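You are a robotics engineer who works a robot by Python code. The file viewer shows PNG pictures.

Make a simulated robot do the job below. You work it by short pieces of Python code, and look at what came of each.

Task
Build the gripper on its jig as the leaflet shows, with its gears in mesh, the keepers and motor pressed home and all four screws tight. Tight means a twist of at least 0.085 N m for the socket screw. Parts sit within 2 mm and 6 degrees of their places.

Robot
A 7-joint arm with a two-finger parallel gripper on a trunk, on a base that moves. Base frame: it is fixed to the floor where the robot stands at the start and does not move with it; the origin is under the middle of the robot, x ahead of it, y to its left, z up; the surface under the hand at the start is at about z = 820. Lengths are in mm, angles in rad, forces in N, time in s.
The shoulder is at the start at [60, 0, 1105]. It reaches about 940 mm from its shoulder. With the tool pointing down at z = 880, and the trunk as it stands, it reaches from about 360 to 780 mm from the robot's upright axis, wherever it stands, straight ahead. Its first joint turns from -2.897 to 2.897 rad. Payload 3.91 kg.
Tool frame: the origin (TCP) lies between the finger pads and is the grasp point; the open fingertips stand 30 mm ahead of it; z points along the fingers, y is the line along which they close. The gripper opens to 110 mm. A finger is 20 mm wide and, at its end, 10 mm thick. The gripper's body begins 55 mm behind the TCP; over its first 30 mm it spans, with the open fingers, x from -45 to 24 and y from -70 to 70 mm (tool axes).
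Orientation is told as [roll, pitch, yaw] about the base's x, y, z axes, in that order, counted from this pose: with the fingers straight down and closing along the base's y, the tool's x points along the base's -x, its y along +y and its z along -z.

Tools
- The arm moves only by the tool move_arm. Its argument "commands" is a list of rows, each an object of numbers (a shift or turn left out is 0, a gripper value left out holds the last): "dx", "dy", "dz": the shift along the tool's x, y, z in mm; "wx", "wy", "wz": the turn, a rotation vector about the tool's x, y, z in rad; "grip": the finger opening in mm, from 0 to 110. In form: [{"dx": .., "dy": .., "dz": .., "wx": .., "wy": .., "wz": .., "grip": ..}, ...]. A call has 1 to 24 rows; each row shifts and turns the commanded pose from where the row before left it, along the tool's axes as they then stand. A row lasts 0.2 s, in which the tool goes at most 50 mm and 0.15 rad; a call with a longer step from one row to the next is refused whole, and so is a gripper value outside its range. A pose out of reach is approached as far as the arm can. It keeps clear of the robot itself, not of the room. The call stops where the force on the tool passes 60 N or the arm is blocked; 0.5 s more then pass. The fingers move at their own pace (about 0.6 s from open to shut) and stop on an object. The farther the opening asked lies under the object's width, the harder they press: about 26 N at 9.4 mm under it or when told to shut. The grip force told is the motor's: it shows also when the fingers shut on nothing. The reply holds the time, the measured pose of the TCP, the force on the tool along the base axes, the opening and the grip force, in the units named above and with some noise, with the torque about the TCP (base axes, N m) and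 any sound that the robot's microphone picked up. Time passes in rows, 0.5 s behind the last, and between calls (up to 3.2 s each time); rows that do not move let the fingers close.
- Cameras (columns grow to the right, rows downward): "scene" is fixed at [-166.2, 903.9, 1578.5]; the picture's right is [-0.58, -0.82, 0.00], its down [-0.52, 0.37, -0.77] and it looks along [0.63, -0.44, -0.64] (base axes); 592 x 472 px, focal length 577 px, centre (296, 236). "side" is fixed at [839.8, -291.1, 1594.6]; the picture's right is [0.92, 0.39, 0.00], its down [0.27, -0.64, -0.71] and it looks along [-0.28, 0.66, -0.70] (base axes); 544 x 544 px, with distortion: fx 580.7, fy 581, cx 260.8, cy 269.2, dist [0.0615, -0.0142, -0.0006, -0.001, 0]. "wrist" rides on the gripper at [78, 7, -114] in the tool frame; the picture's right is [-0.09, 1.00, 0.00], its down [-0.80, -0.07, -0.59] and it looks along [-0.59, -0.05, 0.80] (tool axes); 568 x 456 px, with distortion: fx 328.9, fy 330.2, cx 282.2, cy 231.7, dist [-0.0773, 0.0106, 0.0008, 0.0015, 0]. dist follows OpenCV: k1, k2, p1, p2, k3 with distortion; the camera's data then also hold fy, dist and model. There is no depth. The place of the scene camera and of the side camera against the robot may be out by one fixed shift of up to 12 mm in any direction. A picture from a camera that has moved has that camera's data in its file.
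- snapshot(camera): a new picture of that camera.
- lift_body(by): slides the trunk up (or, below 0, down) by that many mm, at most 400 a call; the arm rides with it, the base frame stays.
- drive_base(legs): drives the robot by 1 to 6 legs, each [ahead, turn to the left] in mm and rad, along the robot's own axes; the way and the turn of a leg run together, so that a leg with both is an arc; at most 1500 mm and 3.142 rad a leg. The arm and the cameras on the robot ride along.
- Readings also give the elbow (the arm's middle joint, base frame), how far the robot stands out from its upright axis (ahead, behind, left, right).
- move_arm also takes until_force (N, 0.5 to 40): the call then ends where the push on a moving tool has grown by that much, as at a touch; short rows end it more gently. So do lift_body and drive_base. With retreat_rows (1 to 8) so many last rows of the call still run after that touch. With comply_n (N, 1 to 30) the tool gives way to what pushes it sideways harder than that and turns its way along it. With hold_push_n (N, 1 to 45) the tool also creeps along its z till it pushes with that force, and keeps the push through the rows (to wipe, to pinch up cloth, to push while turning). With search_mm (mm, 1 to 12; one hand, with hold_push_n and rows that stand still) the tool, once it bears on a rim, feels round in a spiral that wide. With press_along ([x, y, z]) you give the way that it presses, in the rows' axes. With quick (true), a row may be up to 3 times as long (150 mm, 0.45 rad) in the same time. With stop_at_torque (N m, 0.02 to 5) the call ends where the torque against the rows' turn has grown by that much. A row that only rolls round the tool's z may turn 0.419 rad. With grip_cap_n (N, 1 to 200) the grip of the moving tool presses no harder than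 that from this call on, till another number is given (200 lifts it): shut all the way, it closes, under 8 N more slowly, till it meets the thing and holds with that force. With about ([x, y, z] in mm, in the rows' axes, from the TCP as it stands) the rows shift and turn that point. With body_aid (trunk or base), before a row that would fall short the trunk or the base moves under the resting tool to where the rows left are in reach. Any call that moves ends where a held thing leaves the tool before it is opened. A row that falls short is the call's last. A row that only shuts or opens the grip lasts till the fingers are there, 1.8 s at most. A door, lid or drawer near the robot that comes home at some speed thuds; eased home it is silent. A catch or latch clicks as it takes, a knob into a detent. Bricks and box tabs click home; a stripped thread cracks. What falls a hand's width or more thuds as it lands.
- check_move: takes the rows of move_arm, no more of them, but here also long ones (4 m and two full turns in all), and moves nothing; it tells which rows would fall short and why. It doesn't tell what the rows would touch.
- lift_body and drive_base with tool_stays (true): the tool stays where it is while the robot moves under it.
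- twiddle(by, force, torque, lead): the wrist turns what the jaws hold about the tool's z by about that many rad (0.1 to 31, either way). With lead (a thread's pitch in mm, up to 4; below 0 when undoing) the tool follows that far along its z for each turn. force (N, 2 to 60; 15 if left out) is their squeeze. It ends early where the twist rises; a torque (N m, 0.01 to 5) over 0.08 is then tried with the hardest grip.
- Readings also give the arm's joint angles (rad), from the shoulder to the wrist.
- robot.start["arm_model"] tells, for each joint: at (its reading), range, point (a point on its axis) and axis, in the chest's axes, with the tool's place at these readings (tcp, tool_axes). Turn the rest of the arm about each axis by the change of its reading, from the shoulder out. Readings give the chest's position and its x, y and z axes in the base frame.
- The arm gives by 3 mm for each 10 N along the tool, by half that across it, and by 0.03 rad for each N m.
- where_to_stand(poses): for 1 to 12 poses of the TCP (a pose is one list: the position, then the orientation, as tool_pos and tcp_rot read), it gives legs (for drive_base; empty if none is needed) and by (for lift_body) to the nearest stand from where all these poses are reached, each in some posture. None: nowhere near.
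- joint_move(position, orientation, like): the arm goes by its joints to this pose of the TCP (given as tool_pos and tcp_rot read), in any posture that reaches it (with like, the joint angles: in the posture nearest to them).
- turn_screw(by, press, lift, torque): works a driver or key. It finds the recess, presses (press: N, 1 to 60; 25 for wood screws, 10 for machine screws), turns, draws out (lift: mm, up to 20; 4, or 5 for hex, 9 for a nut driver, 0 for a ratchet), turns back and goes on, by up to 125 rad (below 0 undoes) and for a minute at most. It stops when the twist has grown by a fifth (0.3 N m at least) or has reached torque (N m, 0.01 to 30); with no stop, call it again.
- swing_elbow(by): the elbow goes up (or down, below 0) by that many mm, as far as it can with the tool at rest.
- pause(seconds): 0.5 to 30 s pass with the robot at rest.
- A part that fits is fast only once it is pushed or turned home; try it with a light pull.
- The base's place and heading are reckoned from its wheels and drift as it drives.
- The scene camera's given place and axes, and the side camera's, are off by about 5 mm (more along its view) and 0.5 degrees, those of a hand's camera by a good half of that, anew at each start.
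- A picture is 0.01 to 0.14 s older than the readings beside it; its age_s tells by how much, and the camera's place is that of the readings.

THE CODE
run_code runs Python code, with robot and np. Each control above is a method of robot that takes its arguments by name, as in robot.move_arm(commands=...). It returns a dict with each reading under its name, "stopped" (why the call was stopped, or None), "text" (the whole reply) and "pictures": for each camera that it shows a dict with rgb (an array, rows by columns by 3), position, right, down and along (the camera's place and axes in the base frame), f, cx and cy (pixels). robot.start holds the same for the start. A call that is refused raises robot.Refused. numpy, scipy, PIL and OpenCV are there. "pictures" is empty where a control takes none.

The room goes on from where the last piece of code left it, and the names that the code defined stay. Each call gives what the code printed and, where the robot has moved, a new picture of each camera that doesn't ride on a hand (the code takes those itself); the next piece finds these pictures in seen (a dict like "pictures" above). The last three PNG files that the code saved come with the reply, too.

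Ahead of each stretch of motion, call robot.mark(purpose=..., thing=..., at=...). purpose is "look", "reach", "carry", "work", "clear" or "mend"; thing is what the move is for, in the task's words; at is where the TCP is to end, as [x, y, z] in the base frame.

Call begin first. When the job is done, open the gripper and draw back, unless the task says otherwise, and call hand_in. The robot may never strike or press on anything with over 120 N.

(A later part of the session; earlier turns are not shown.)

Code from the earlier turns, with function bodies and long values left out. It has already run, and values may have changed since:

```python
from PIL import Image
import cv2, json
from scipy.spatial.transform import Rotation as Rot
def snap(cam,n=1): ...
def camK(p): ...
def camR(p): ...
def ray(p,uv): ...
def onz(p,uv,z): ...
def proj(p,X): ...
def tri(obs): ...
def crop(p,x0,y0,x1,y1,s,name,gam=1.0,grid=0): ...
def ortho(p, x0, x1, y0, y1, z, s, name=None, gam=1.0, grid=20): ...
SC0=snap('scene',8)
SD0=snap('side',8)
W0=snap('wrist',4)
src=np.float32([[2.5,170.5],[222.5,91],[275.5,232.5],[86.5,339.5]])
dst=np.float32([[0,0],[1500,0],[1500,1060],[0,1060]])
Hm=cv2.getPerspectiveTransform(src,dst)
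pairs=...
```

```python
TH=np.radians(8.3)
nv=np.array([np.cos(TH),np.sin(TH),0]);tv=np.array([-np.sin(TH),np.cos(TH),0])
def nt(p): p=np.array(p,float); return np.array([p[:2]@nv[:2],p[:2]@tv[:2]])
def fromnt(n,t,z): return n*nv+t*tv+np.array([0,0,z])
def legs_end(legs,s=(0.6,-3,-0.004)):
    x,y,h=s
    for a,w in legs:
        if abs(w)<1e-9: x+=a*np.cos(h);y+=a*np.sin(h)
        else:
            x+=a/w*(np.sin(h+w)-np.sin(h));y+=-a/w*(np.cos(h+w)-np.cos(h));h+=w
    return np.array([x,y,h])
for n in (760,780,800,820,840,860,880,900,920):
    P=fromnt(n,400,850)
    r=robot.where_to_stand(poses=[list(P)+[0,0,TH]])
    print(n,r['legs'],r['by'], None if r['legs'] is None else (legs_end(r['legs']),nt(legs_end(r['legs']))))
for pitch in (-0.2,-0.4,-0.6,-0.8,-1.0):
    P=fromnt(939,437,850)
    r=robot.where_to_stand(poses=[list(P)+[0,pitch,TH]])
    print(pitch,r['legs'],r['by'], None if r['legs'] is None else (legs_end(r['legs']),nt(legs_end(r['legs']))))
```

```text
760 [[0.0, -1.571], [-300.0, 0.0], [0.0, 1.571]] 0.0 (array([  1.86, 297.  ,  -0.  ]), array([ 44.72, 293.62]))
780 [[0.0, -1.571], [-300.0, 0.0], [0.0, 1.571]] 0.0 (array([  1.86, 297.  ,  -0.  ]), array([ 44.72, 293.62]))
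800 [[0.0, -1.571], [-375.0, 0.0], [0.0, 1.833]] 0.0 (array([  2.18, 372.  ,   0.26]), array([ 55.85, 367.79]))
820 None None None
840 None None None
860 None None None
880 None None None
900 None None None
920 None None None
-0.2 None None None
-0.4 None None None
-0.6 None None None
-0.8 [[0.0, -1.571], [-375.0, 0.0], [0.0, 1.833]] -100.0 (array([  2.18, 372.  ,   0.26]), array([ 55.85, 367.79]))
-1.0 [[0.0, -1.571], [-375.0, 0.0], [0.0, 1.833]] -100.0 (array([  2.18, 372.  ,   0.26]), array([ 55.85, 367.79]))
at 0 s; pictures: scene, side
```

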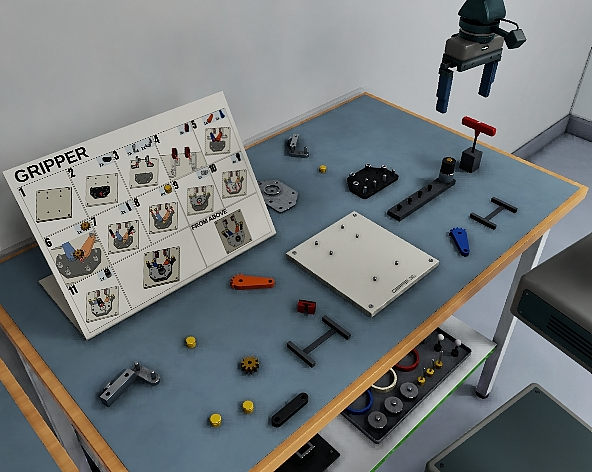

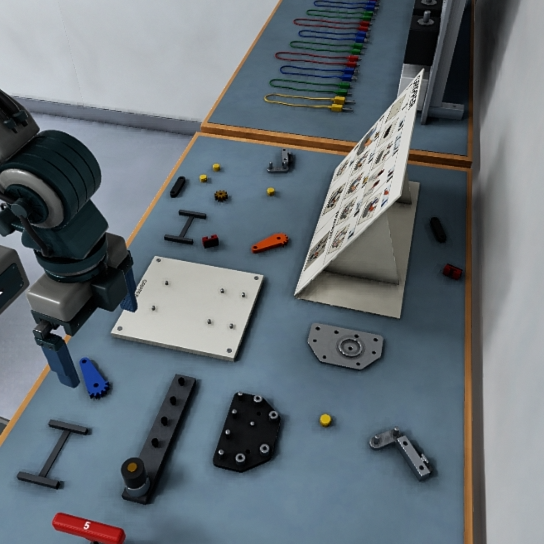

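```python
for y in (-75,0,75,150,225,300,375):
    r=robot.where_to_stand(poses=[[77+745,y,850,0,0,0]])
    print(y,r['legs'],r['by'], None if r['legs'] is None else (legs_end(r['legs']),nt(legs_end(r['legs']))))
for y in (450,525,600,675,750,825,900,975,1050):
    r=robot.where_to_stand(poses=[[2+745,y,850,0,0,0]])
    print(y,r['legs'],r['by'], None if r['legs'] is None else (legs_end(r['legs']),nt(legs_end(r['legs']))))
crop(SD0,0,80,180,400,4,'a.png',0.6,20)
crop(SC0,400,0,560,130,7,'b.png',0.7,20)
crop(SC0,440,280,560,410,9,'c.png',0.8,10)
```

```text
-75 [[0.0, -0.862], [691.5, 0.0], [0.0, 0.862]] 0.0 (array([ 448.61, -529.75,   -0.  ]), array([ 367.44, -588.96]))
0 [[0.0, -0.785], [742.5, 0.0], [0.0, 0.785]] 0.0 (array([ 523.73, -529.91,   -0.  ]), array([ 441.75, -599.97]))
75 [[0.0, -0.541], [874.6, 0.0], [0.0, 0.541]] 0.0 (array([ 748.49, -456.41,   -0.  ]), array([ 674.77, -559.68]))
150 [[0.0, -0.588], [811.2, 0.0], [0.0, 0.85]] 0.0 (array([ 673.76, -455.67,    0.26]), array([ 600.92, -548.16]))
225 None None None
300 None None None
375 None None None
450 [[0.0, -1.571], [-375.0, 0.0], [0.0, 1.833]] 0.0 (array([  2.18, 372.  ,   0.26]), array([ 55.85, 367.79]))
525 None None None
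600 None None None
675 None None None
750 None None None
825 None None None
900 None None None
975 None None None
1050 None None None
at 0 s; pictures: scene, side, a.png, b.png, c.png
```

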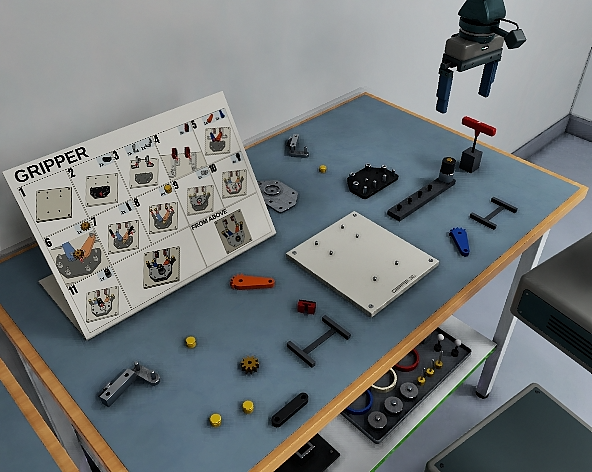

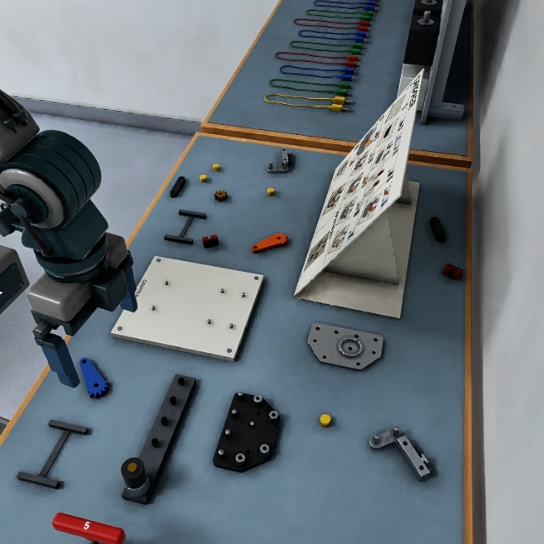

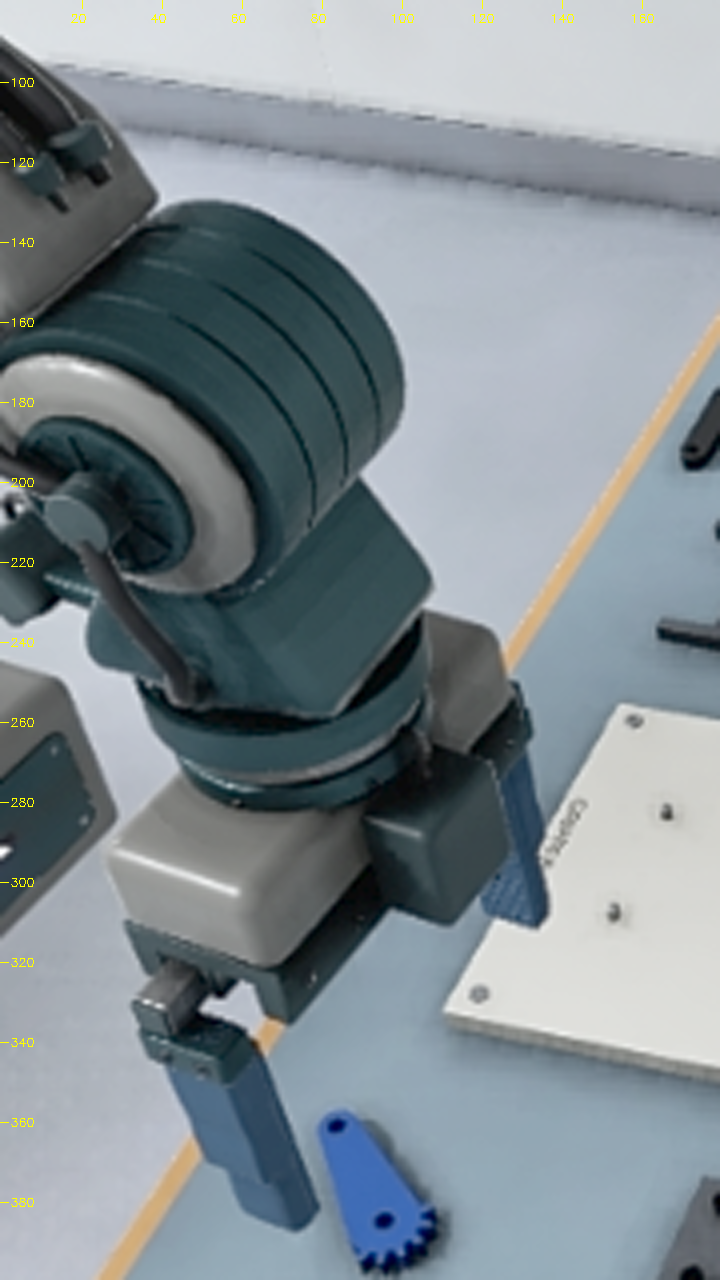

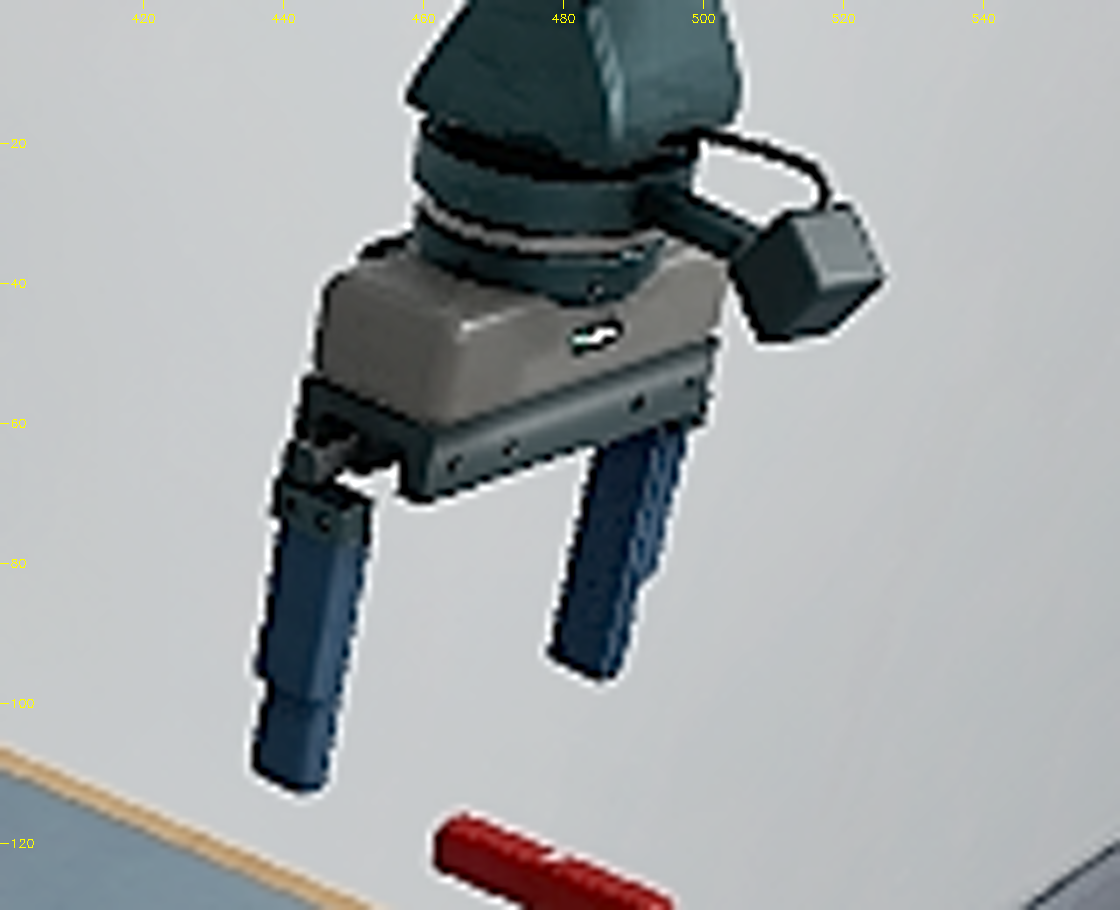

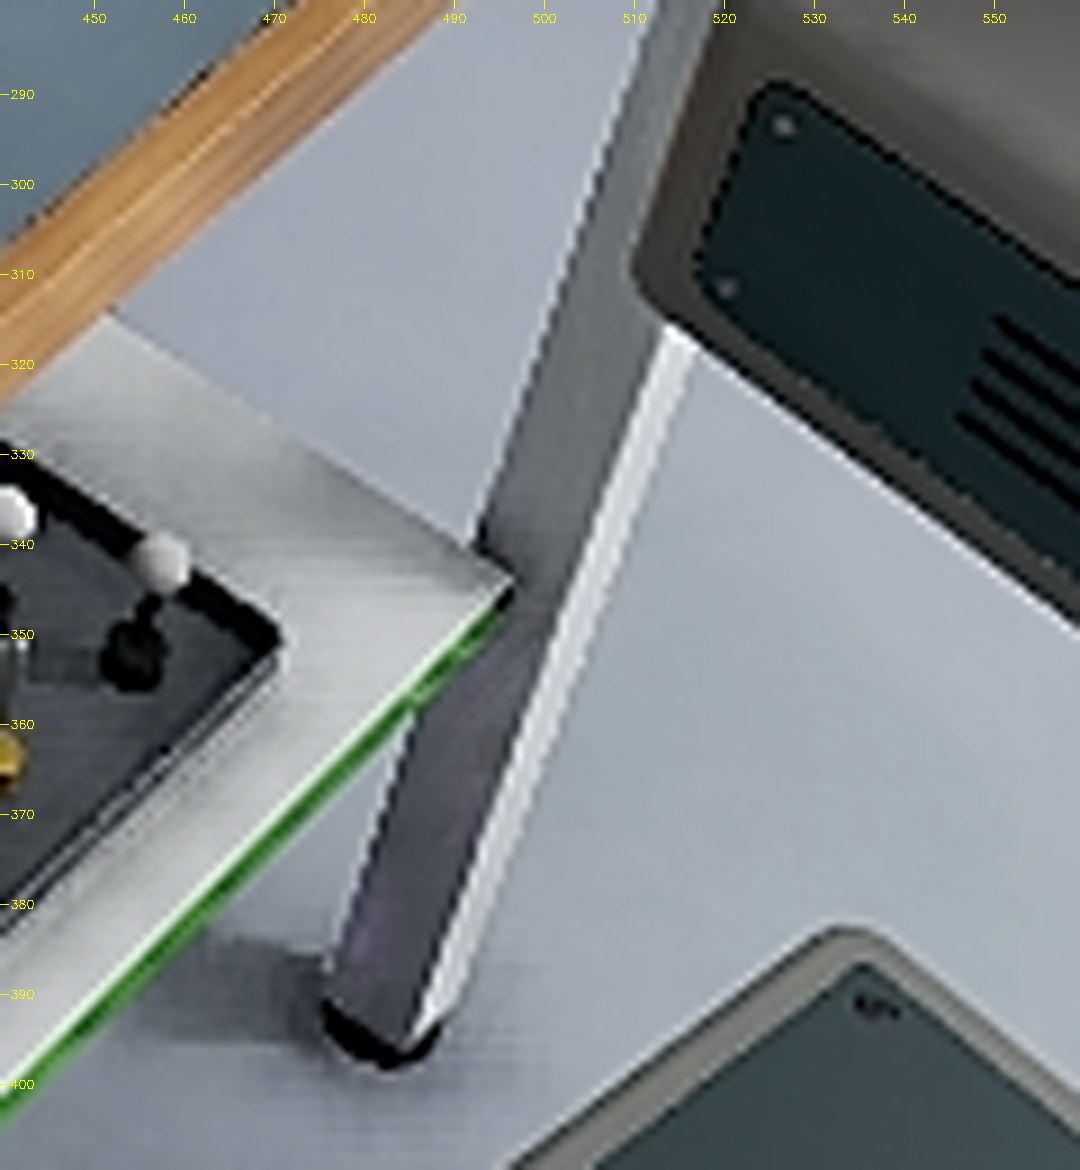

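```python
crop(W0,290,140,420,270,10,'a.png',0.6,10)
crop(W0,430,0,568,280,5,'b.png',0.9,10)
crop(SD0,200,380,300,480,12,'c.png',0.5,10)
print(tri([(SC0,(521,274)),(SD0,(15,249))]),tri([(SC0,(510,310)),(SD0,(29,284))]))
```

```text
(array([180.66, 215.01, 933.76]), [array([-0.83,  0.02]), array([-0.83, -0.01])]) (array([179.44, 214.65, 849.8 ]), [array([-1.28, -0.03]), array([-1.27,  0.05])])
at 0 s; pictures: a.png, b.png, c.png
```

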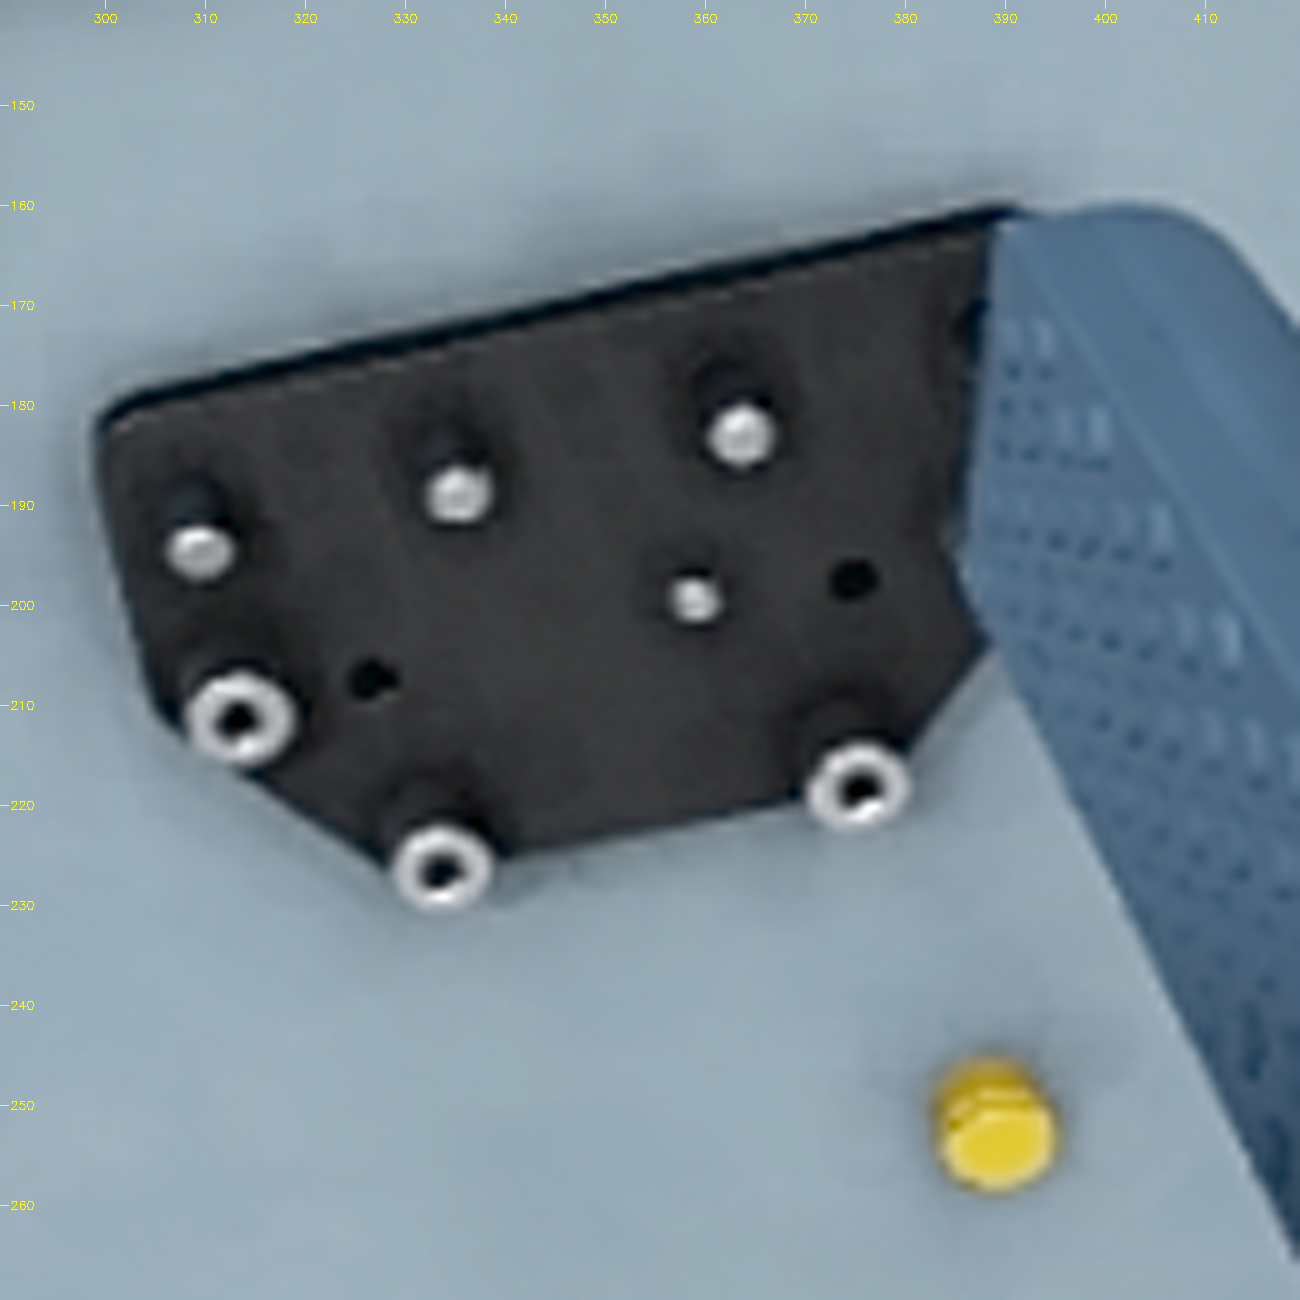

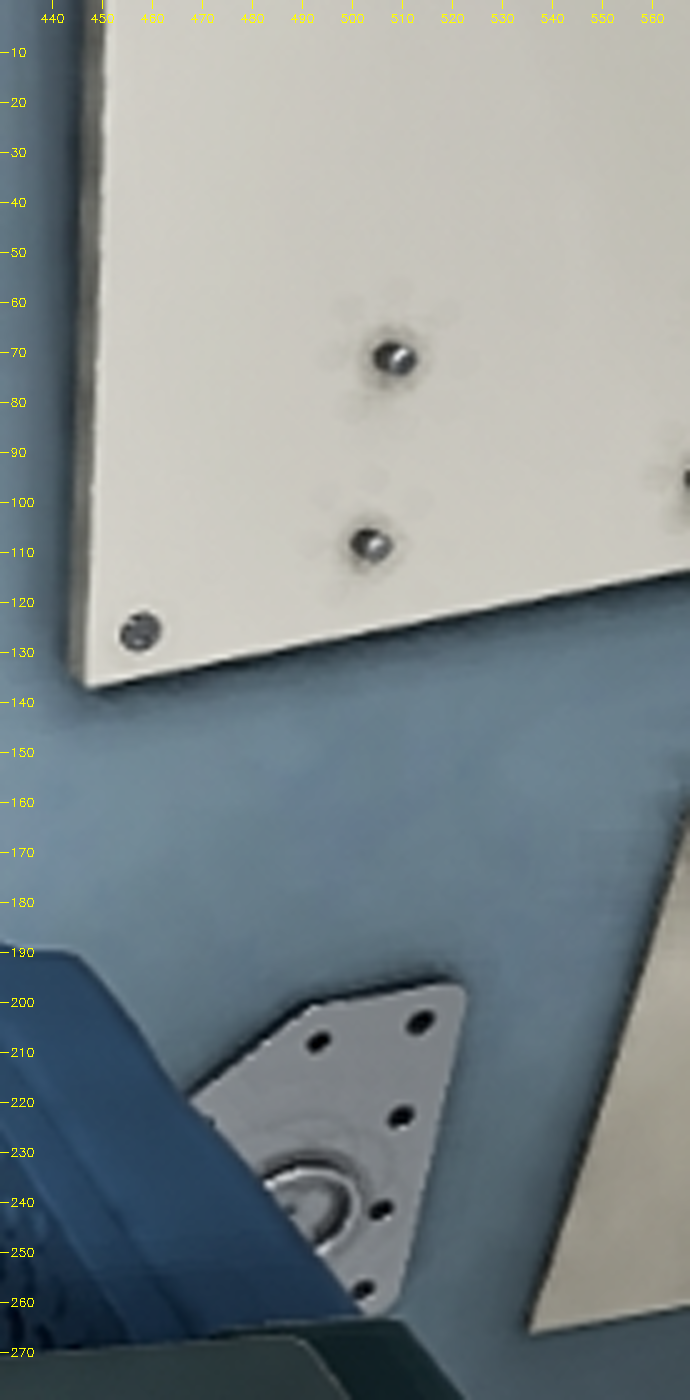

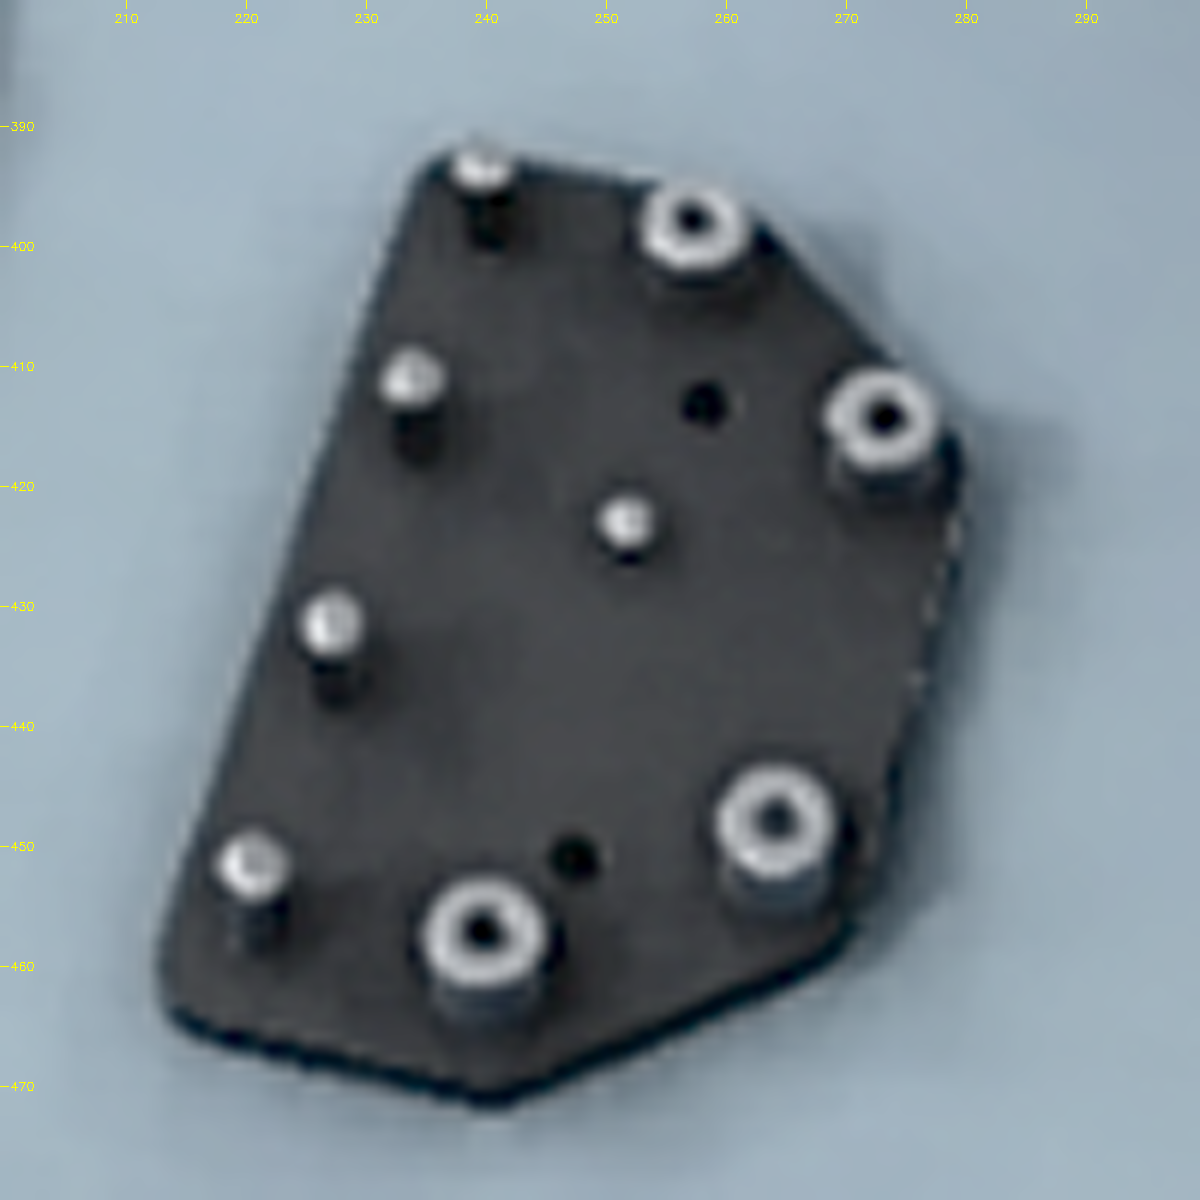

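```python
from scipy.optimize import least_squares
from scipy.spatial.transform import Slerp
R0=np.diag([-1.,1,-1])
def Rm(rpy): return Rot.from_euler('xyz',rpy).as_matrix()@R0
def rpy(R): return Rot.from_matrix(R@R0).as_euler('xyz')
def Ryaw(deg): return Rm([0,0,np.radians(deg)])
V={};OBS={}
def addview(name,p,cam,stand=0):
    p['cam']=cam;p['stand']=stand;V[name]=p
def ob(view,**kw):
    for k,uv in kw.items(): OBS.setdefault(k,{})[view]=np.array(uv,float)
CAL={c:np.zeros(6) for c in('scene','side','wrist')}
STAND={0:np.zeros(3)}; STANDC={0:np.zeros(2)}
def cor(p,cal=None,st=None,extra=None):
    c=CAL[p['cam']] if cal is None else cal
    R=camR(p); q=dict(p)
    pos=np.array(p['position'])+c[:3]@R
    Rn=Rot.from_rotvec(c[3:]).as_matrix()@R
    if extra is not None:
        pos=pos+extra[:3]; Rn=Rn@Rot.from_rotvec(extra[3:]).as_matrix().T
    if p['cam']=='wrist' and st is not None:
        Rz=Rot.from_rotvec([0,0,st[2]]).as_matrix(); c0=np.r_[STANDC[p['stand']],0]
        pos=Rz@(pos-c0)+c0+np.r_[st[:2],0]; Rn=Rn@Rz.T
    q['position']=pos;q['right'],q['down'],q['along']=Rn
    return q
def C(name):
    p=V[name]; return cor(p,st=STAND[p['stand']] if p['cam']=='wrist' else None)
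PTS={}
def fproj(p,X):
    Xc=(X-p['position'])@np.array([p['right'],p['down'],p['along']]).T
    x=Xc[:,0]/Xc[:,2];y=Xc[:,1]/Xc[:,2];d=p.get('dist',np.zeros(5));r2=x*x+y*y
    k=1+d[0]*r2+d[1]*r2*r2
    xd=x*k+2*d[2]*x*y+d[3]*(r2+2*x*x);yd=y*k+d[2]*(r2+2*y*y)+2*d[3]*x*y
    return np.c_[p['f']*xd+p['cx'],p.get('fy',p['f'])*yd+p['cy']]
ZPRI={}
def BA(verbose=True,sv=(0.15,0.0006)):
    names=[k for k,o in OBS.items() if len(o)>=2]
    X0=np.array([tri([(C(v),uv) for v,uv in OBS[k].items()])[0] for k in names])
    vs=sorted({v for k in names for v in OBS[k]}); wv=[v for v in vs if V[v]['cam']=='wrist']
    sts=sorted({V[v]['stand'] for v in wv}-{0})
    idx={v:[i for i,k in enumerate(names) if v in OBS[k]] for v in vs}
    uvs={v:np.array([OBS[names[i]][v] for i in idx[v]]) for v in vs}
    cams=['scene','side','wrist']
    n1=18+3*len(sts);n2=n1+6*len(wv)
    def un(x):
        cal={c:x[6*i:6*i+6]*[1,1,1,1e-3,1e-3,1e-3] for i,c in enumerate(cams)}
        st={0:np.zeros(3)};st.update({s:x[18+3*i:21+3*i]*[1,1,1e-3] for i,s in enumerate(sts)})
        ex={v:x[n1+6*i:n1+6*i+6]*[1,1,1,1e-3,1e-3,1e-3] for i,v in enumerate(wv)}
        return cal,st,ex,x[n2:].reshape(-1,3)
    def f(x,split=False):
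        cal,st,ex,X=un(x);r={}
        for v in vs:
            p=V[v];q=cor(p,cal[p['cam']],st[p['stand']] if p['cam']=='wrist' else None,ex.get(v))
            r[v]=(fproj(q,X[idx[v]])-uvs[v])
        if split: return r
        rr=[r[v].ravel()/0.35 for v in vs]
        for c in cams:
            s=(3,.005) if c=='wrist' else (9,.009)
            rr+=[cal[c][:3]/s[0],cal[c][3:]/s[1]]
        for s in sts: rr.append(st[s]/[15,15,.03])
        for v in wv: rr+=[ex[v][:3]/sv[0],ex[v][3:]/sv[1]]
        rr.append(np.array([(X[names.index(k),2]-z)/s for k,(z,s) in ZPRI.items() if k in names]))
        return np.concatenate(rr)
    x0=np.r_[np.concatenate([CAL[c]/[1,1,1,1e-3,1e-3,1e-3] for c in cams]),np.concatenate([STAND[s]/[1,1,1e-3] for s in sts]+[np.zeros(0)]),np.zeros(6*len(wv)),X0.ravel()]
    s=least_squares(f,x0,loss='soft_l1',f_scale=2,max_nfev=30)
    cal,st,ex,X=un(s.x);CAL.update(cal);STAND.update(st)
    for k,x in zip(names,X):PTS[k]=x
    cov=np.linalg.inv(s.jac.T@s.jac);sd=np.sqrt(np.diag(cov))
    if verbose:
        for i,c in enumerate(cams):print(c,s.x[6*i:6*i+6],'+-',sd[6*i:6*i+6])
        for q in sts:print('stand',q,st[q]*[1,1,1e3])
        r=f(s.x,True)
        for v in vs:
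            e=np.linalg.norm(r[v],axis=1);print(v,len(e),'rms %.2f'%np.sqrt((e**2).mean()),'worst',names[idx[v][e.argmax()]],'%.2f'%e.max(),(ex[v]*[1,1,1,1e3,1e3,1e3]) if v in ex else '')
    return names
addview('SC0',SC0,'scene');addview('SD0',SD0,'side');addview('W0',W0,'wrist')
for k in('screwFR','screwFL','screwNR','screwNL','motor','key','leafTR'):
    ob('SC0',**{k:pairs[k][0]});ob('SD0',**{k:pairs[k][1]})
ob('W0',screwFR=(457.5,125.8),motor=(226.3,147.8),b_p1=(309.4,194.6),b_p2=(335.4,188.9),b_p3=(363.7,182.9),b_pp=(358.9,199.5),b_s1=(313.4,211.4),b_s2=(333.7,226.4),b_s3=(375.4,218.2),b_h1=(326.8,207.4),b_h2=(374.9,197.4),k1=(389.3,253.7),
   c_1=(513.6,203.8),c_2=(509.7,222.8),c_3=(505.7,241.3),c_4=(502.2,257.2),c_s1=(493.2,207.9))
ob('SD0',b_p1=(220.5,451.5),b_p2=(227.2,431.5),b_p3=(233.8,411.1),b_p4=(239.7,393.3),b_pp=(251.6,422.9),b_s1=(239.8,457.2),b_s2=(264.2,447.9),b_s3=(273.1,414.2),b_s4=(257.2,397.9),b_h1=(247.3,451),b_h2=(258.1,413.1),k1=(324.9,418.4),
   c_1=(317.3,328.1),c_2=(335.8,331.7),c_3=(355.7,335.5),c_4=(375,339.3),c_s1=(314.3,340.1),c_s2=(323.7,356.6),c_s3=(357.5,363.4),c_s4=(373.3,351.9),o_1=(278,237.6),o_2=(254.3,246.5),bl_1=(95.4,384.7),bl_2=(83.6,360.8),fB_1=(283.5,149.3),fB_2=(284.3,158.5))
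ob('SC0',b_s1=(383.5,166.3),b_s2=(367.3,165),b_s3=(351.7,173.8),b_s4=(355.3,182.8),c_1=(279.8,207.3),c_2=(270.3,201),c_s1=(289.2,202.2),c_s2=(292.7,192.3),c_s3=(276,182),o_1=(240.3,279.8),o_2=(269.7,280.5),bl_1=(459,232.3),bl_2=(465,249.5),fB_1=(107.3,393.2),fB_2=(126.2,374.2))
ob('SC0',box1=(521,274),box2=(510,310));ob('SD0',box1=(15,249),box2=(29,284))
for k in BA(): print(k,PTS[k])
```

```text
scene [ 5.03  3.77  2.62 -4.24 -8.2   2.52] +- [6.19 6.16 7.67 4.43 4.7  4.34]
side [ -9.66  -3.66 -10.05  -4.82   2.53  -2.27] +- [5.05 4.81 5.84 4.44 4.55 4.55]
wrist [ 1.29  0.48  0.95 -1.65 -2.61 -0.28] +- [2.9  2.83 2.85 4.4  4.34 3.86]
SC0 24 rms 0.21 worst leafTR 0.52 
SD0 33 rms 0.15 worst box2 0.43 
W0 17 rms 0.09 worst c_s1 0.17 [ 0.    0.   -0.    0.03  0.02  0.02]
screwFR [547.71 232.56 834.28]
screwFL [521.99 406.82 834.46]
screwNR [353.58 203.78 833.87]
screwNL [327.9  379.08 834.3 ]
motor [531.6  -25.05 887.42]
key [ 546.32 -123.97  944.13]
leafTR [ 750.89  415.06 1085.38]
b_p1 [617.58  58.   845.54]
b_p2 [612.73  90.3  844.81]
b_p3 [607.36 124.83 844.72]
b_pp [637.13 122.51 834.19]
b_s1 [645.27  62.39 841.72]
b_s2 [671.68  88.95 841.43]
b_s3 [662.99 144.13 841.93]
b_h1 [648.43  81.09 829.67]
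b_h2 [638.46 144.35 829.63]
k1 [735.28 172.78 832.77]
c_1 [666.67 341.16 826.49]
c_2 [698.64 345.47 826.82]
c_3 [732.67 350.14 827.22]
c_4 [765.14 355.28 826.62]
c_s1 [670.85 313.33 826.62]
b_s4 [629.83 161.07 841.77]
c_s2 [696.51 286.17 827.27]
c_s3 [751.88 294.28 827.48]
o_1 [517.37 531.45 831.77]
o_2 [484.08 488.03 832.16]
bl_1 [381.53  91.98 831.35]
bl_2 [337.16 123.57 831.8 ]
fB_1 [414.22 826.01 839.7 ]
fB_2 [430.39 789.28 840.29]
box1 [167.69 212.87 944.14]
box2 [166.77 211.8  860.94]
at 0 s; pictures: none, as the robot has not moved
```

```python
class S: pass
S.p=np.array(robot.start['tool_pos'],float);S.R=Rm(robot.start['tcp_rot']);S.g=110.;S.last=robot.start;S.stand=0
def meas(r=None):
    r=r or S.last; return np.array(r['tool_pos'],float),Rm(r['tcp_rot'])
def rows_from(poses,p=None,R=None):
    p=S.p.copy() if p is None else p;R=S.R.copy() if R is None else R;rows=[]
    for q,Q,g in poses:
        d=R.T@(q-p);w=Rot.from_matrix(R.T@Q).as_rotvec()
        row=dict(dx=float(d[0]),dy=float(d[1]),dz=float(d[2]),wx=float(w[0]),wy=float(w[1]),wz=float(w[2]))
        if g is not None: row['grip']=float(g)
        rows.append(row);p,R=q,Q
    return rows
def plan(wps,v=42,w=0.135,ease=True,blend=25):
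    # wps: list of (pos,R or None,grip or None); smooth path with rounded corners
    P=[S.p.copy()];Rs=[S.R.copy()];G=[S.g]
    for x in wps:
        P.append(np.array(x[0],float));Rs.append(Rs[-1] if len(x)<2 or x[1] is None else x[1]);G.append(G[-1] if len(x)<3 or x[2] is None else x[2])
    P=np.array(P)
    L=np.array([max(np.linalg.norm(P[i+1]-P[i])/v,Rot.from_matrix(Rs[i].T@Rs[i+1]).magnitude()/w,1e-3) for i in range(len(P)-1)])
    T=np.r_[0,np.cumsum(L)]
    sl=Slerp(T,Rot.from_matrix(np.array(Rs)))
    def pos(t):
        x=np.array([np.interp(t,T,P[:,k]) for k in range(3)])
        for i in range(1,len(P)-1):
            a=(P[i]-P[i-1])/L[i-1];b=(P[i+1]-P[i])/L[i]
            h=min(blend/max(np.linalg.norm(a),np.linalg.norm(b),1e-6),L[i-1]/2,L[i]/2)
            if abs(t-T[i])<h: x=x+(b-a)*(h-abs(t-T[i]))**2/(4*h)
        return x
    n=max(1,int(np.ceil(T[-1]+(1.0 if ease else 0)-1e-6)))
    st=np.ones(n)
    if ease and n>=3: st[0]=.55;st[-1]=.45
    ts=np.minimum(np.cumsum(st)/st.sum()*T[-1],T[-1])
    out=[];g0=S.g
    for t in ts:
        i=min(np.searchsorted(T,t-1e-9),len(T)-1);g=G[max(i,1)]
        out.append((pos(t),sl(t).as_matrix(),g if g!=g0 else None));g0=g
    return out
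def show(r,tag=''):
    p,R=meas(r)
    print(tag,'t',r['t'],'pos',p,'rot',np.degrees(r['tcp_rot']),'err',p-S.p,np.degrees(Rot.from_matrix(R@S.R.T).as_rotvec()),'F',r['ft_force'],'T',r['ft_torque'],'open',r['opening'],r['grasp_force'],'STOP: '+str(r['stopped']) if r['stopped'] else '')
    known=('t:','tool_pos','tcp_rot','ft_force','ft_torque','opening','grasp_force','joint angles','elbow','trunk travel','robot x','stands out','chest ')
    for l in r['text'].split('\n'):
        if l.strip() and not l.startswith(known): print('   >',l)
def run(poses,tag='',quiet=False,**kw):
    r=None
    k=int(np.ceil(len(poses)/24));sz=int(np.ceil(len(poses)/k))
    for i in range(0,len(poses),sz):
        ch=poses[i:i+sz]
        r=robot.move_arm(commands=rows_from(ch),**kw);S.last=r
        S.p,S.R=ch[-1][0].copy(),ch[-1][1].copy()
        for c in ch:
            if c[2] is not None:S.g=c[2]
        if not quiet or r['stopped']: show(r,tag)
        if r['stopped'] or 'hold_push_n' in kw or 'comply_n' in kw:
            S.p,S.R=meas(r)
            if r['stopped']: break
    return r
def go(*wps,tag='',v=42,w=0.135,blend=25,ease=True,**kw): return run(plan(wps,v,w,ease,blend),tag,**kw)
def chk(*wps,**kw):
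    ps=plan(wps,**kw)
    if len(ps)>24: ps=[ps[int(i)] for i in np.linspace(0,len(ps)-1,24)]
    print(robot.check_move(commands=rows_from(ps))['text'])
def wsnap(name,n=3):
    p=snap('wrist',n);p['tp'],p['tR']=meas();addview(name,p,'wrist',S.stand);return p
def big(name,f='w.png',s=2,gam=.8): 
    im=V[name]['rgb'];crop(im,0,0,im.shape[1],im.shape[0],s,f,gam,50)
robot.mark(purpose='reach',thing='base plate',at=[638,110,853])
r=go(([570,62,1040],Ryaw(50)))
print(r['pictures'].keys())
wsnap('W1');big('W1','a.png')
r=go(([638,108,960],Ryaw(98.7)))
wsnap('W2');big('W2','b.png')
```

```text
t 2.1 pos [ 568.5   63.1 1042.1] rot [ 0.06  0.17 50.19] err [-1.5  1.1  2.1] [-0.1   0.15  0.19] F [-0.6, 0.0, -0.3] T [0.01, 0.0, -0.01] open 110.0 0.1 
   > joints allow a turn about the tool's z of: [4.538, -3.142]
dict_keys([])
 t 4.2 pos [637.7 107.  960.4] rot [ 0.11  0.06 99.06] err [-0.3 -1.   0.4] [-0.07  0.1   0.36] F [0.2, 0.6, 0.0] T [0.02, 0.01, 0.04] open 110.0 0.0 
   > joints allow a turn about the tool's z of: [5.236, -2.094]
at 4 s; pictures: scene, side, a.png, b.png
```

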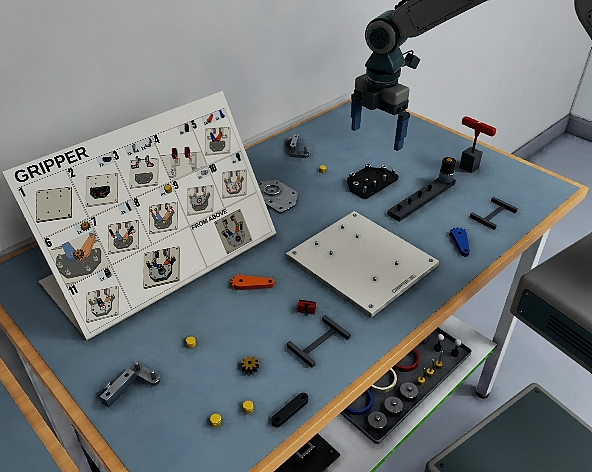

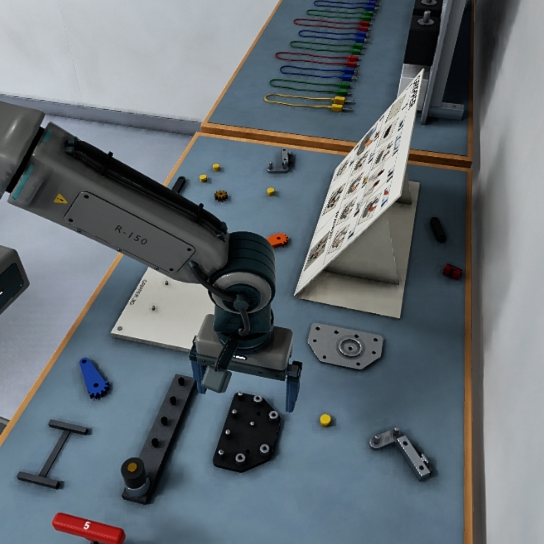

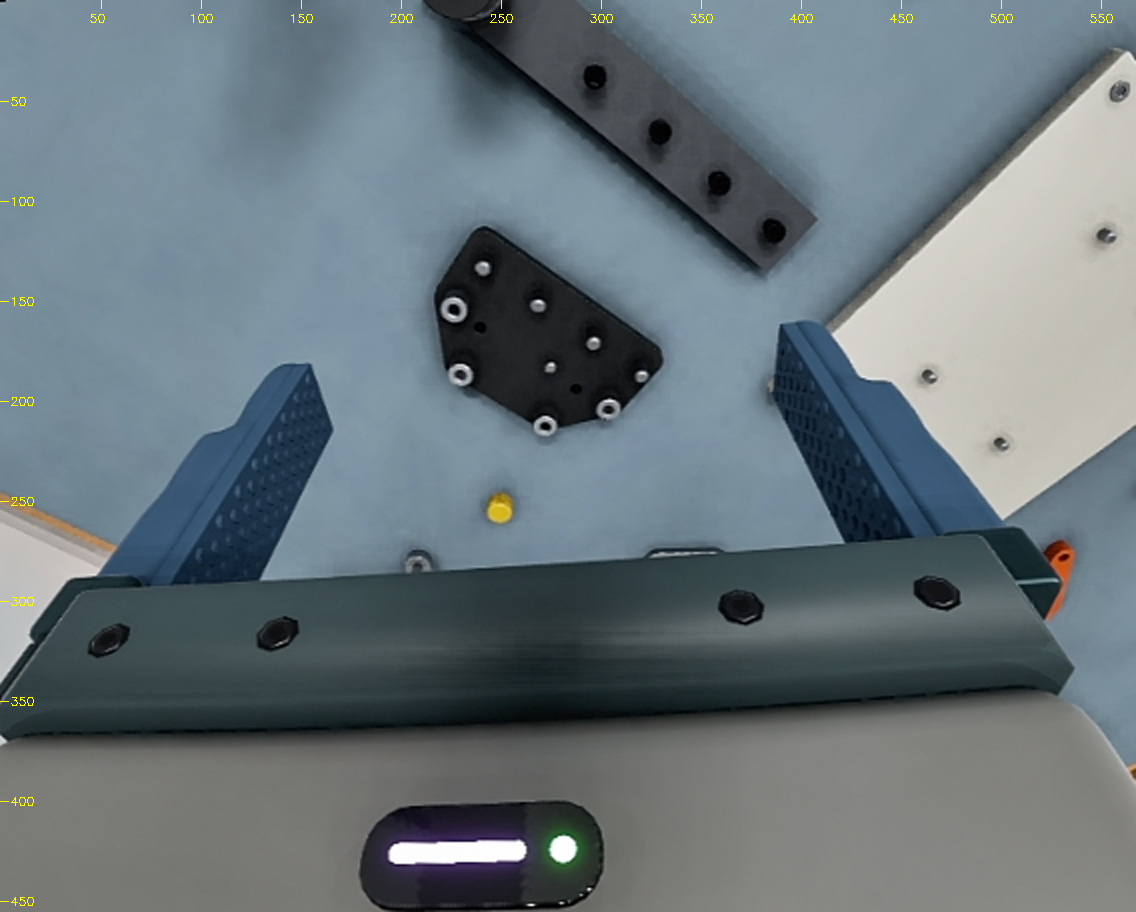

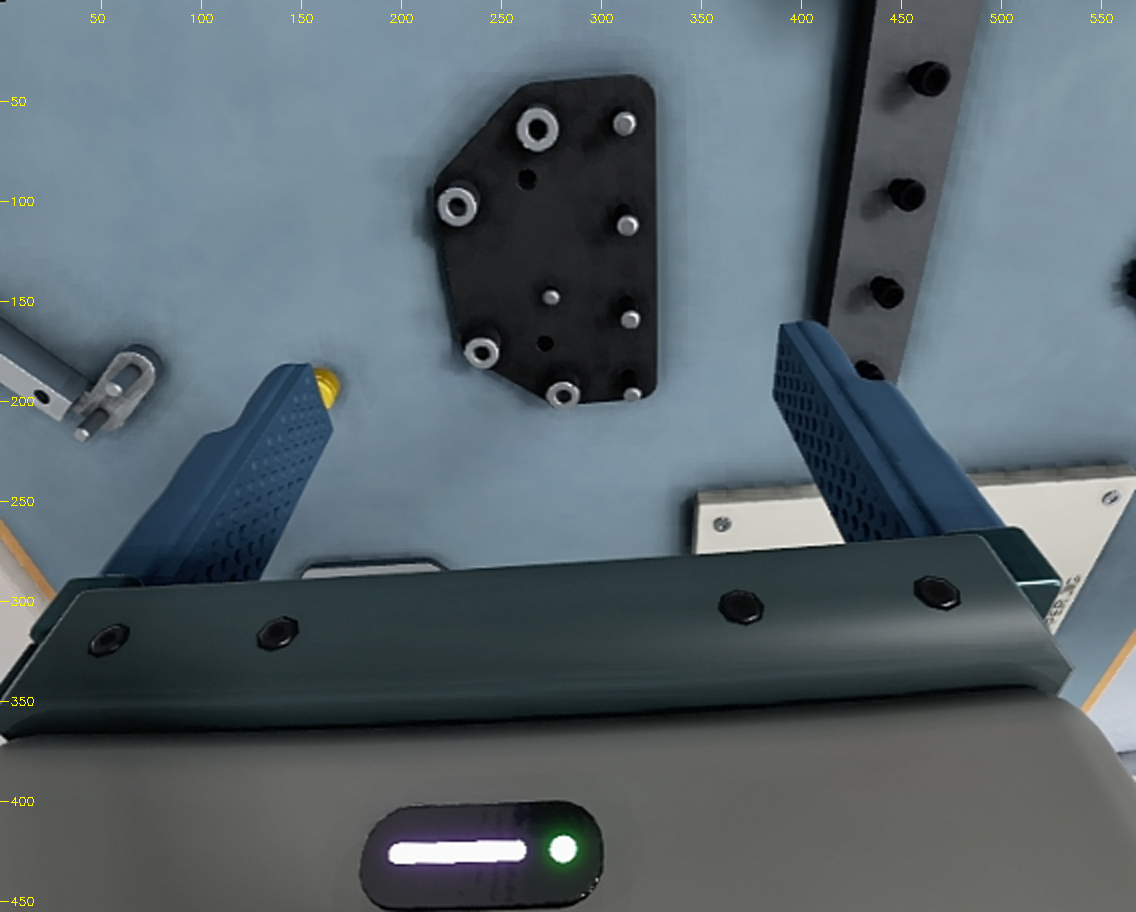

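```python
from scipy.ndimage import map_coordinates, gaussian_filter1d
def gray(p,ch=None):
    im=p['rgb'].astype(float)
    return im.mean(2) if ch is None else im@np.array(ch,float)
def circ(p,X,r,pol,ax=None,span=None,arc=None,ch=None,fixr=False,it=3,N=48,dbg=None):
    # circle of radius r round X in the plane with axes ax; pol=+1 bright inside, -1 dark inside
    g=gray(p,ch);X=np.array(X,float).copy()
    e1,e2=(np.array([1.,0,0]),np.array([0,1.,0])) if ax is None else ax
    a=np.linspace(0,2*np.pi,N,endpoint=False) if arc is None else np.radians(np.linspace(arc[0],arc[1],N))
    U=np.c_[np.cos(a),np.sin(a)];D=U[:,:1]*e1+U[:,1:]*e2
    mm=np.linalg.norm(X-p['position'])/p['f']
    sp=span or max(2.2*mm,0.45*r)
    for k in range(it):
        rs=np.linspace(max(r-sp,0.05),r+sp,61)
        Q=X+D[:,None,:]*rs[None,:,None]
        uv=fproj(p,Q.reshape(-1,3))
        I=map_coordinates(g,[uv[:,1],uv[:,0]],order=3,mode='nearest').reshape(N,-1)
        d=-pol*gaussian_filter1d(I,max(1,0.35*mm/(rs[1]-rs[0])),axis=1,order=1,mode='nearest')
        j=d[:,2:-2].argmax(1)+2;w=np.maximum(d[np.arange(N),j],1e-6);w=np.minimum(w/np.median(w),1.2)
        E=U*rs[j][:,None]
        f=lambda x:(np.linalg.norm(E-x[:2],axis=1)-(r if fixr else x[2]))*w
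        s=least_squares(f,[0,0,r],loss='cauchy',f_scale=.3*mm)
        X=X+s.x[0]*e1+s.x[1]*e2
        if not fixr:r=s.x[2]
        sp=max(sp*.7,1.5*mm)
    res=np.median(np.abs(f(s.x)))
    return X,r,res
def draw(p,box,s,f,circles=(),pts=(),lines=(),gam=.7):
    x0,y0,x1,y1=box;c=p['rgb'][y0:y1,x0:x1];c=(255*(c/255.)**gam).astype(np.uint8)
    c=cv2.resize(c,None,fx=s,fy=s,interpolation=cv2.INTER_CUBIC)
    T=lambda X:((fproj(p,np.array(X,float).reshape(-1,3))-[x0,y0]+.5)*s-.5)
    for cc in circles:
        X,r=cc[:2];e1,e2=cc[2] if len(cc)>2 else (np.array([1.,0,0]),np.array([0,1.,0]))
        a=np.linspace(0,2*np.pi,24,endpoint=False)
        for u in T(np.array(X)+r*(np.cos(a)[:,None]*e1+np.sin(a)[:,None]*e2)): cv2.circle(c,(int(round(u[0])),int(round(u[1]))),1,(255,0,255),-1)
    for X in pts:
        u=T(X)[0];cv2.drawMarker(c,(int(round(u[0])),int(round(u[1]))),(0,255,0),cv2.MARKER_CROSS,9,1)
    for L in lines:
        cv2.polylines(c,[np.round(T(L)*16).astype(np.int32)],False,(0,255,0),1,cv2.LINE_AA,4)
    for x in range((x0//20+1)*20,x1,20):
        X=int((x-x0+.5)*s);cv2.line(c,(X,0),(X,8),(255,255,0),1);cv2.putText(c,str(x),(X-12,22),0,.4,(255,255,0),1)
    for y in range((y0//20+1)*20,y1,20):
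        Y=int((y-y0+.5)*s);cv2.line(c,(0,Y),(8,Y),(255,255,0),1);cv2.putText(c,str(y),(10,Y+4),0,.4,(255,255,0),1)
    if f:Image.fromarray(c).save(f)
    return c
FE={'b_p1':(3,1),'b_p2':(3,1),'b_p3':(3,1),'b_p4':(3,1),'b_pp':(2.5,1),'b_s1':(7,1),'b_s2':(7,1),'b_s3':(7,1),'b_s4':(7,1),'b_h1':(3.3,-1),'b_h2':(3.3,-1)}
PTS['b_p4']=2*PTS['b_p3']-PTS['b_p2']+[0,-2,0]
def refine(view,init,verbose=True):
    p=C(view);cs=[]
    for k,uv in init.items():
        X=onz(p,uv,PTS[k][2]) if uv is not None else PTS[k]
        X,r,res=circ(p,X,*FE[k]);ob(view,**{k:fproj(p,X[None])[0]});cs.append((X,r))
        if verbose:print(view,k,X,'r %.2f res %.2f'%(r,res))
    return cs
c1=refine('W1',dict(b_p1=(241.5,133.5),b_p2=(268.7,152),b_p3=(296.5,170.7),b_p4=(320.5,187.5),b_pp=(275,183),b_s1=(226.3,154),b_s2=(230,187),b_s3=(272.3,212.5),b_s4=(304,204),b_h1=(239.7,163),b_h2=(287.5,193.7)))
c2=refine('W2',dict(b_p1=(311.7,61),b_p2=(313.5,112),b_p3=(315,159),b_p4=(316,197),b_pp=(275.3,148),b_s1=(268,64),b_s2=(228,102.5),b_s3=(240.5,176),b_s4=(280.5,197),b_h1=(263,89.5),b_h2=(272,171)))
ob('W1',k1=(249,254.7),screwNR=(559.3,45),o_2=(530.5,277.7));ob('W2',screwFR=(360.7,261.5),screwNR=(554.3,248.3))
for k in BA(): print(k,PTS[k])
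draw(C('W2'),(200,20,350,220),5,'a.png',c2)
print([robot.snapshot(camera='wrist')['pictures']['wrist']['position'] for i in range(4)])
```

```text
W1 b_p1 [621.09  59.04 845.54] r 3.34 res 0.12
W1 b_p2 [616.32  91.43 844.81] r 3.38 res 0.11
W1 b_p3 [610.96 126.17 844.72] r 3.44 res 0.06
W1 b_p4 [605.9  158.37 844.62] r 3.30 res 0.10
W1 b_pp [640.61 123.94 834.19] r 2.75 res 0.14
W1 b_s1 [648.99  63.44 841.72] r 6.61 res 0.10
W1 b_s2 [675.3   89.88 841.43] r 6.57 res 0.08
W1 b_s3 [666.23 144.89 841.93] r 6.44 res 0.11
W1 b_s4 [633.37 162.23 841.77] r 6.48 res 0.08
W1 b_h1 [651.79  82.06 829.67] r 3.33 res 0.11
W1 b_h2 [641.91 145.22 829.63] r 3.38 res 0.06
W2 b_p1 [621.88  62.57 845.54] r 3.40 res 0.05
W2 b_p2 [616.79  95.09 844.81] r 3.38 res 0.07
W2 b_p3 [611.41 129.82 844.72] r 3.33 res 0.11
W2 b_p4 [606.46 162.16 844.62] r 3.36 res 0.04
W2 b_pp [641.4  127.31 834.19] r 2.80 res 0.10
W2 b_s1 [649.35  66.83 841.72] r 6.55 res 0.09
W2 b_s2 [675.94  93.37 841.43] r 6.55 res 0.07
W2 b_s3 [667.22 148.8  841.93] r 6.52 res 0.08
W2 b_s4 [634.07 165.92 841.77] r 6.52 res 0.09
W2 b_h1 [652.45  85.54 829.67] r 3.51 res 0.09
W2 b_h2 [642.54 148.94 829.63] r 3.43 res 0.08
scene [ 3.02  8.56  1.52 -8.25 -7.41  1.99] +- [4.83 4.72 5.01 3.46 3.77 3.46]
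side [ -9.   -10.94  -7.8   -0.52   1.5   -1.34] +- [2.86 3.84 3.58 3.42 3.16 3.2 ]
wrist [ 5.06 -0.7   0.17  3.58 -3.02  0.06] +- [1.   1.9  2.31 2.42 3.02 3.13]
SC0 24 rms 0.21 worst leafTR 0.60 
SD0 34 rms 0.22 worst o_2 0.52 
W0 17 rms 0.13 worst k1 0.24 [ 0.02 -0.   -0.01 -0.16  0.06 -0.06]
W1 14 rms 0.22 worst k1 0.62 [-0.03  0.01  0.01  0.27  0.1   0.02]
W2 13 rms 0.13 worst screwFR 0.28 [ 0.01 -0.    0.   -0.02 -0.06  0.07]
screwFR [547.9  235.73 835.9 ]
screwFL [522.52 410.07 835.34]
screwNR [353.79 207.48 834.63]
screwNL [328.48 382.41 834.61]
motor [531.72 -21.05 889.22]
key [ 546.2  -119.74  946.15]
leafTR [ 750.53  418.76 1086.96]
b_p1 [618.14  61.85 847.06]
b_p2 [613.17  94.09 846.66]
b_p3 [607.79 128.61 846.61]
b_pp [637.56 126.35 835.99]
b_s1 [645.56  66.08 843.83]
b_s2 [671.95  92.52 843.47]
b_s3 [663.27 147.69 843.75]
b_h1 [648.65  84.76 831.67]
b_h2 [638.78 147.86 831.59]
k1 [735.53 176.27 834.28]
c_1 [667.1  344.53 828.05]
c_2 [699.04 348.85 828.5 ]
c_3 [733.08 353.58 828.98]
c_4 [765.53 358.71 828.51]
c_s1 [671.27 316.72 828.25]
b_p4 [602.86 160.75 846.58]
b_s4 [630.28 164.7  843.68]
c_s2 [696.93 289.55 829.02]
c_s3 [752.27 297.63 829.41]
o_1 [517.97 534.54 832.29]
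o_2 [485.27 490.78 832.02]
bl_1 [381.95  95.7  832.51]
bl_2 [337.61 127.26 832.75]
fB_1 [415.   828.89 838.99]
fB_2 [431.14 792.18 839.75]
box1 [167.86 216.84 944.33]
box2 [167.24 215.51 861.17]
[array([ 645.2,   28.8, 1075.1]), array([ 645.2,   28.8, 1075.1]), array([ 645.2,   28.8, 1075.1]), array([ 645.2,   28.8, 1075.1])]
at 4 s; pictures: a.png
```

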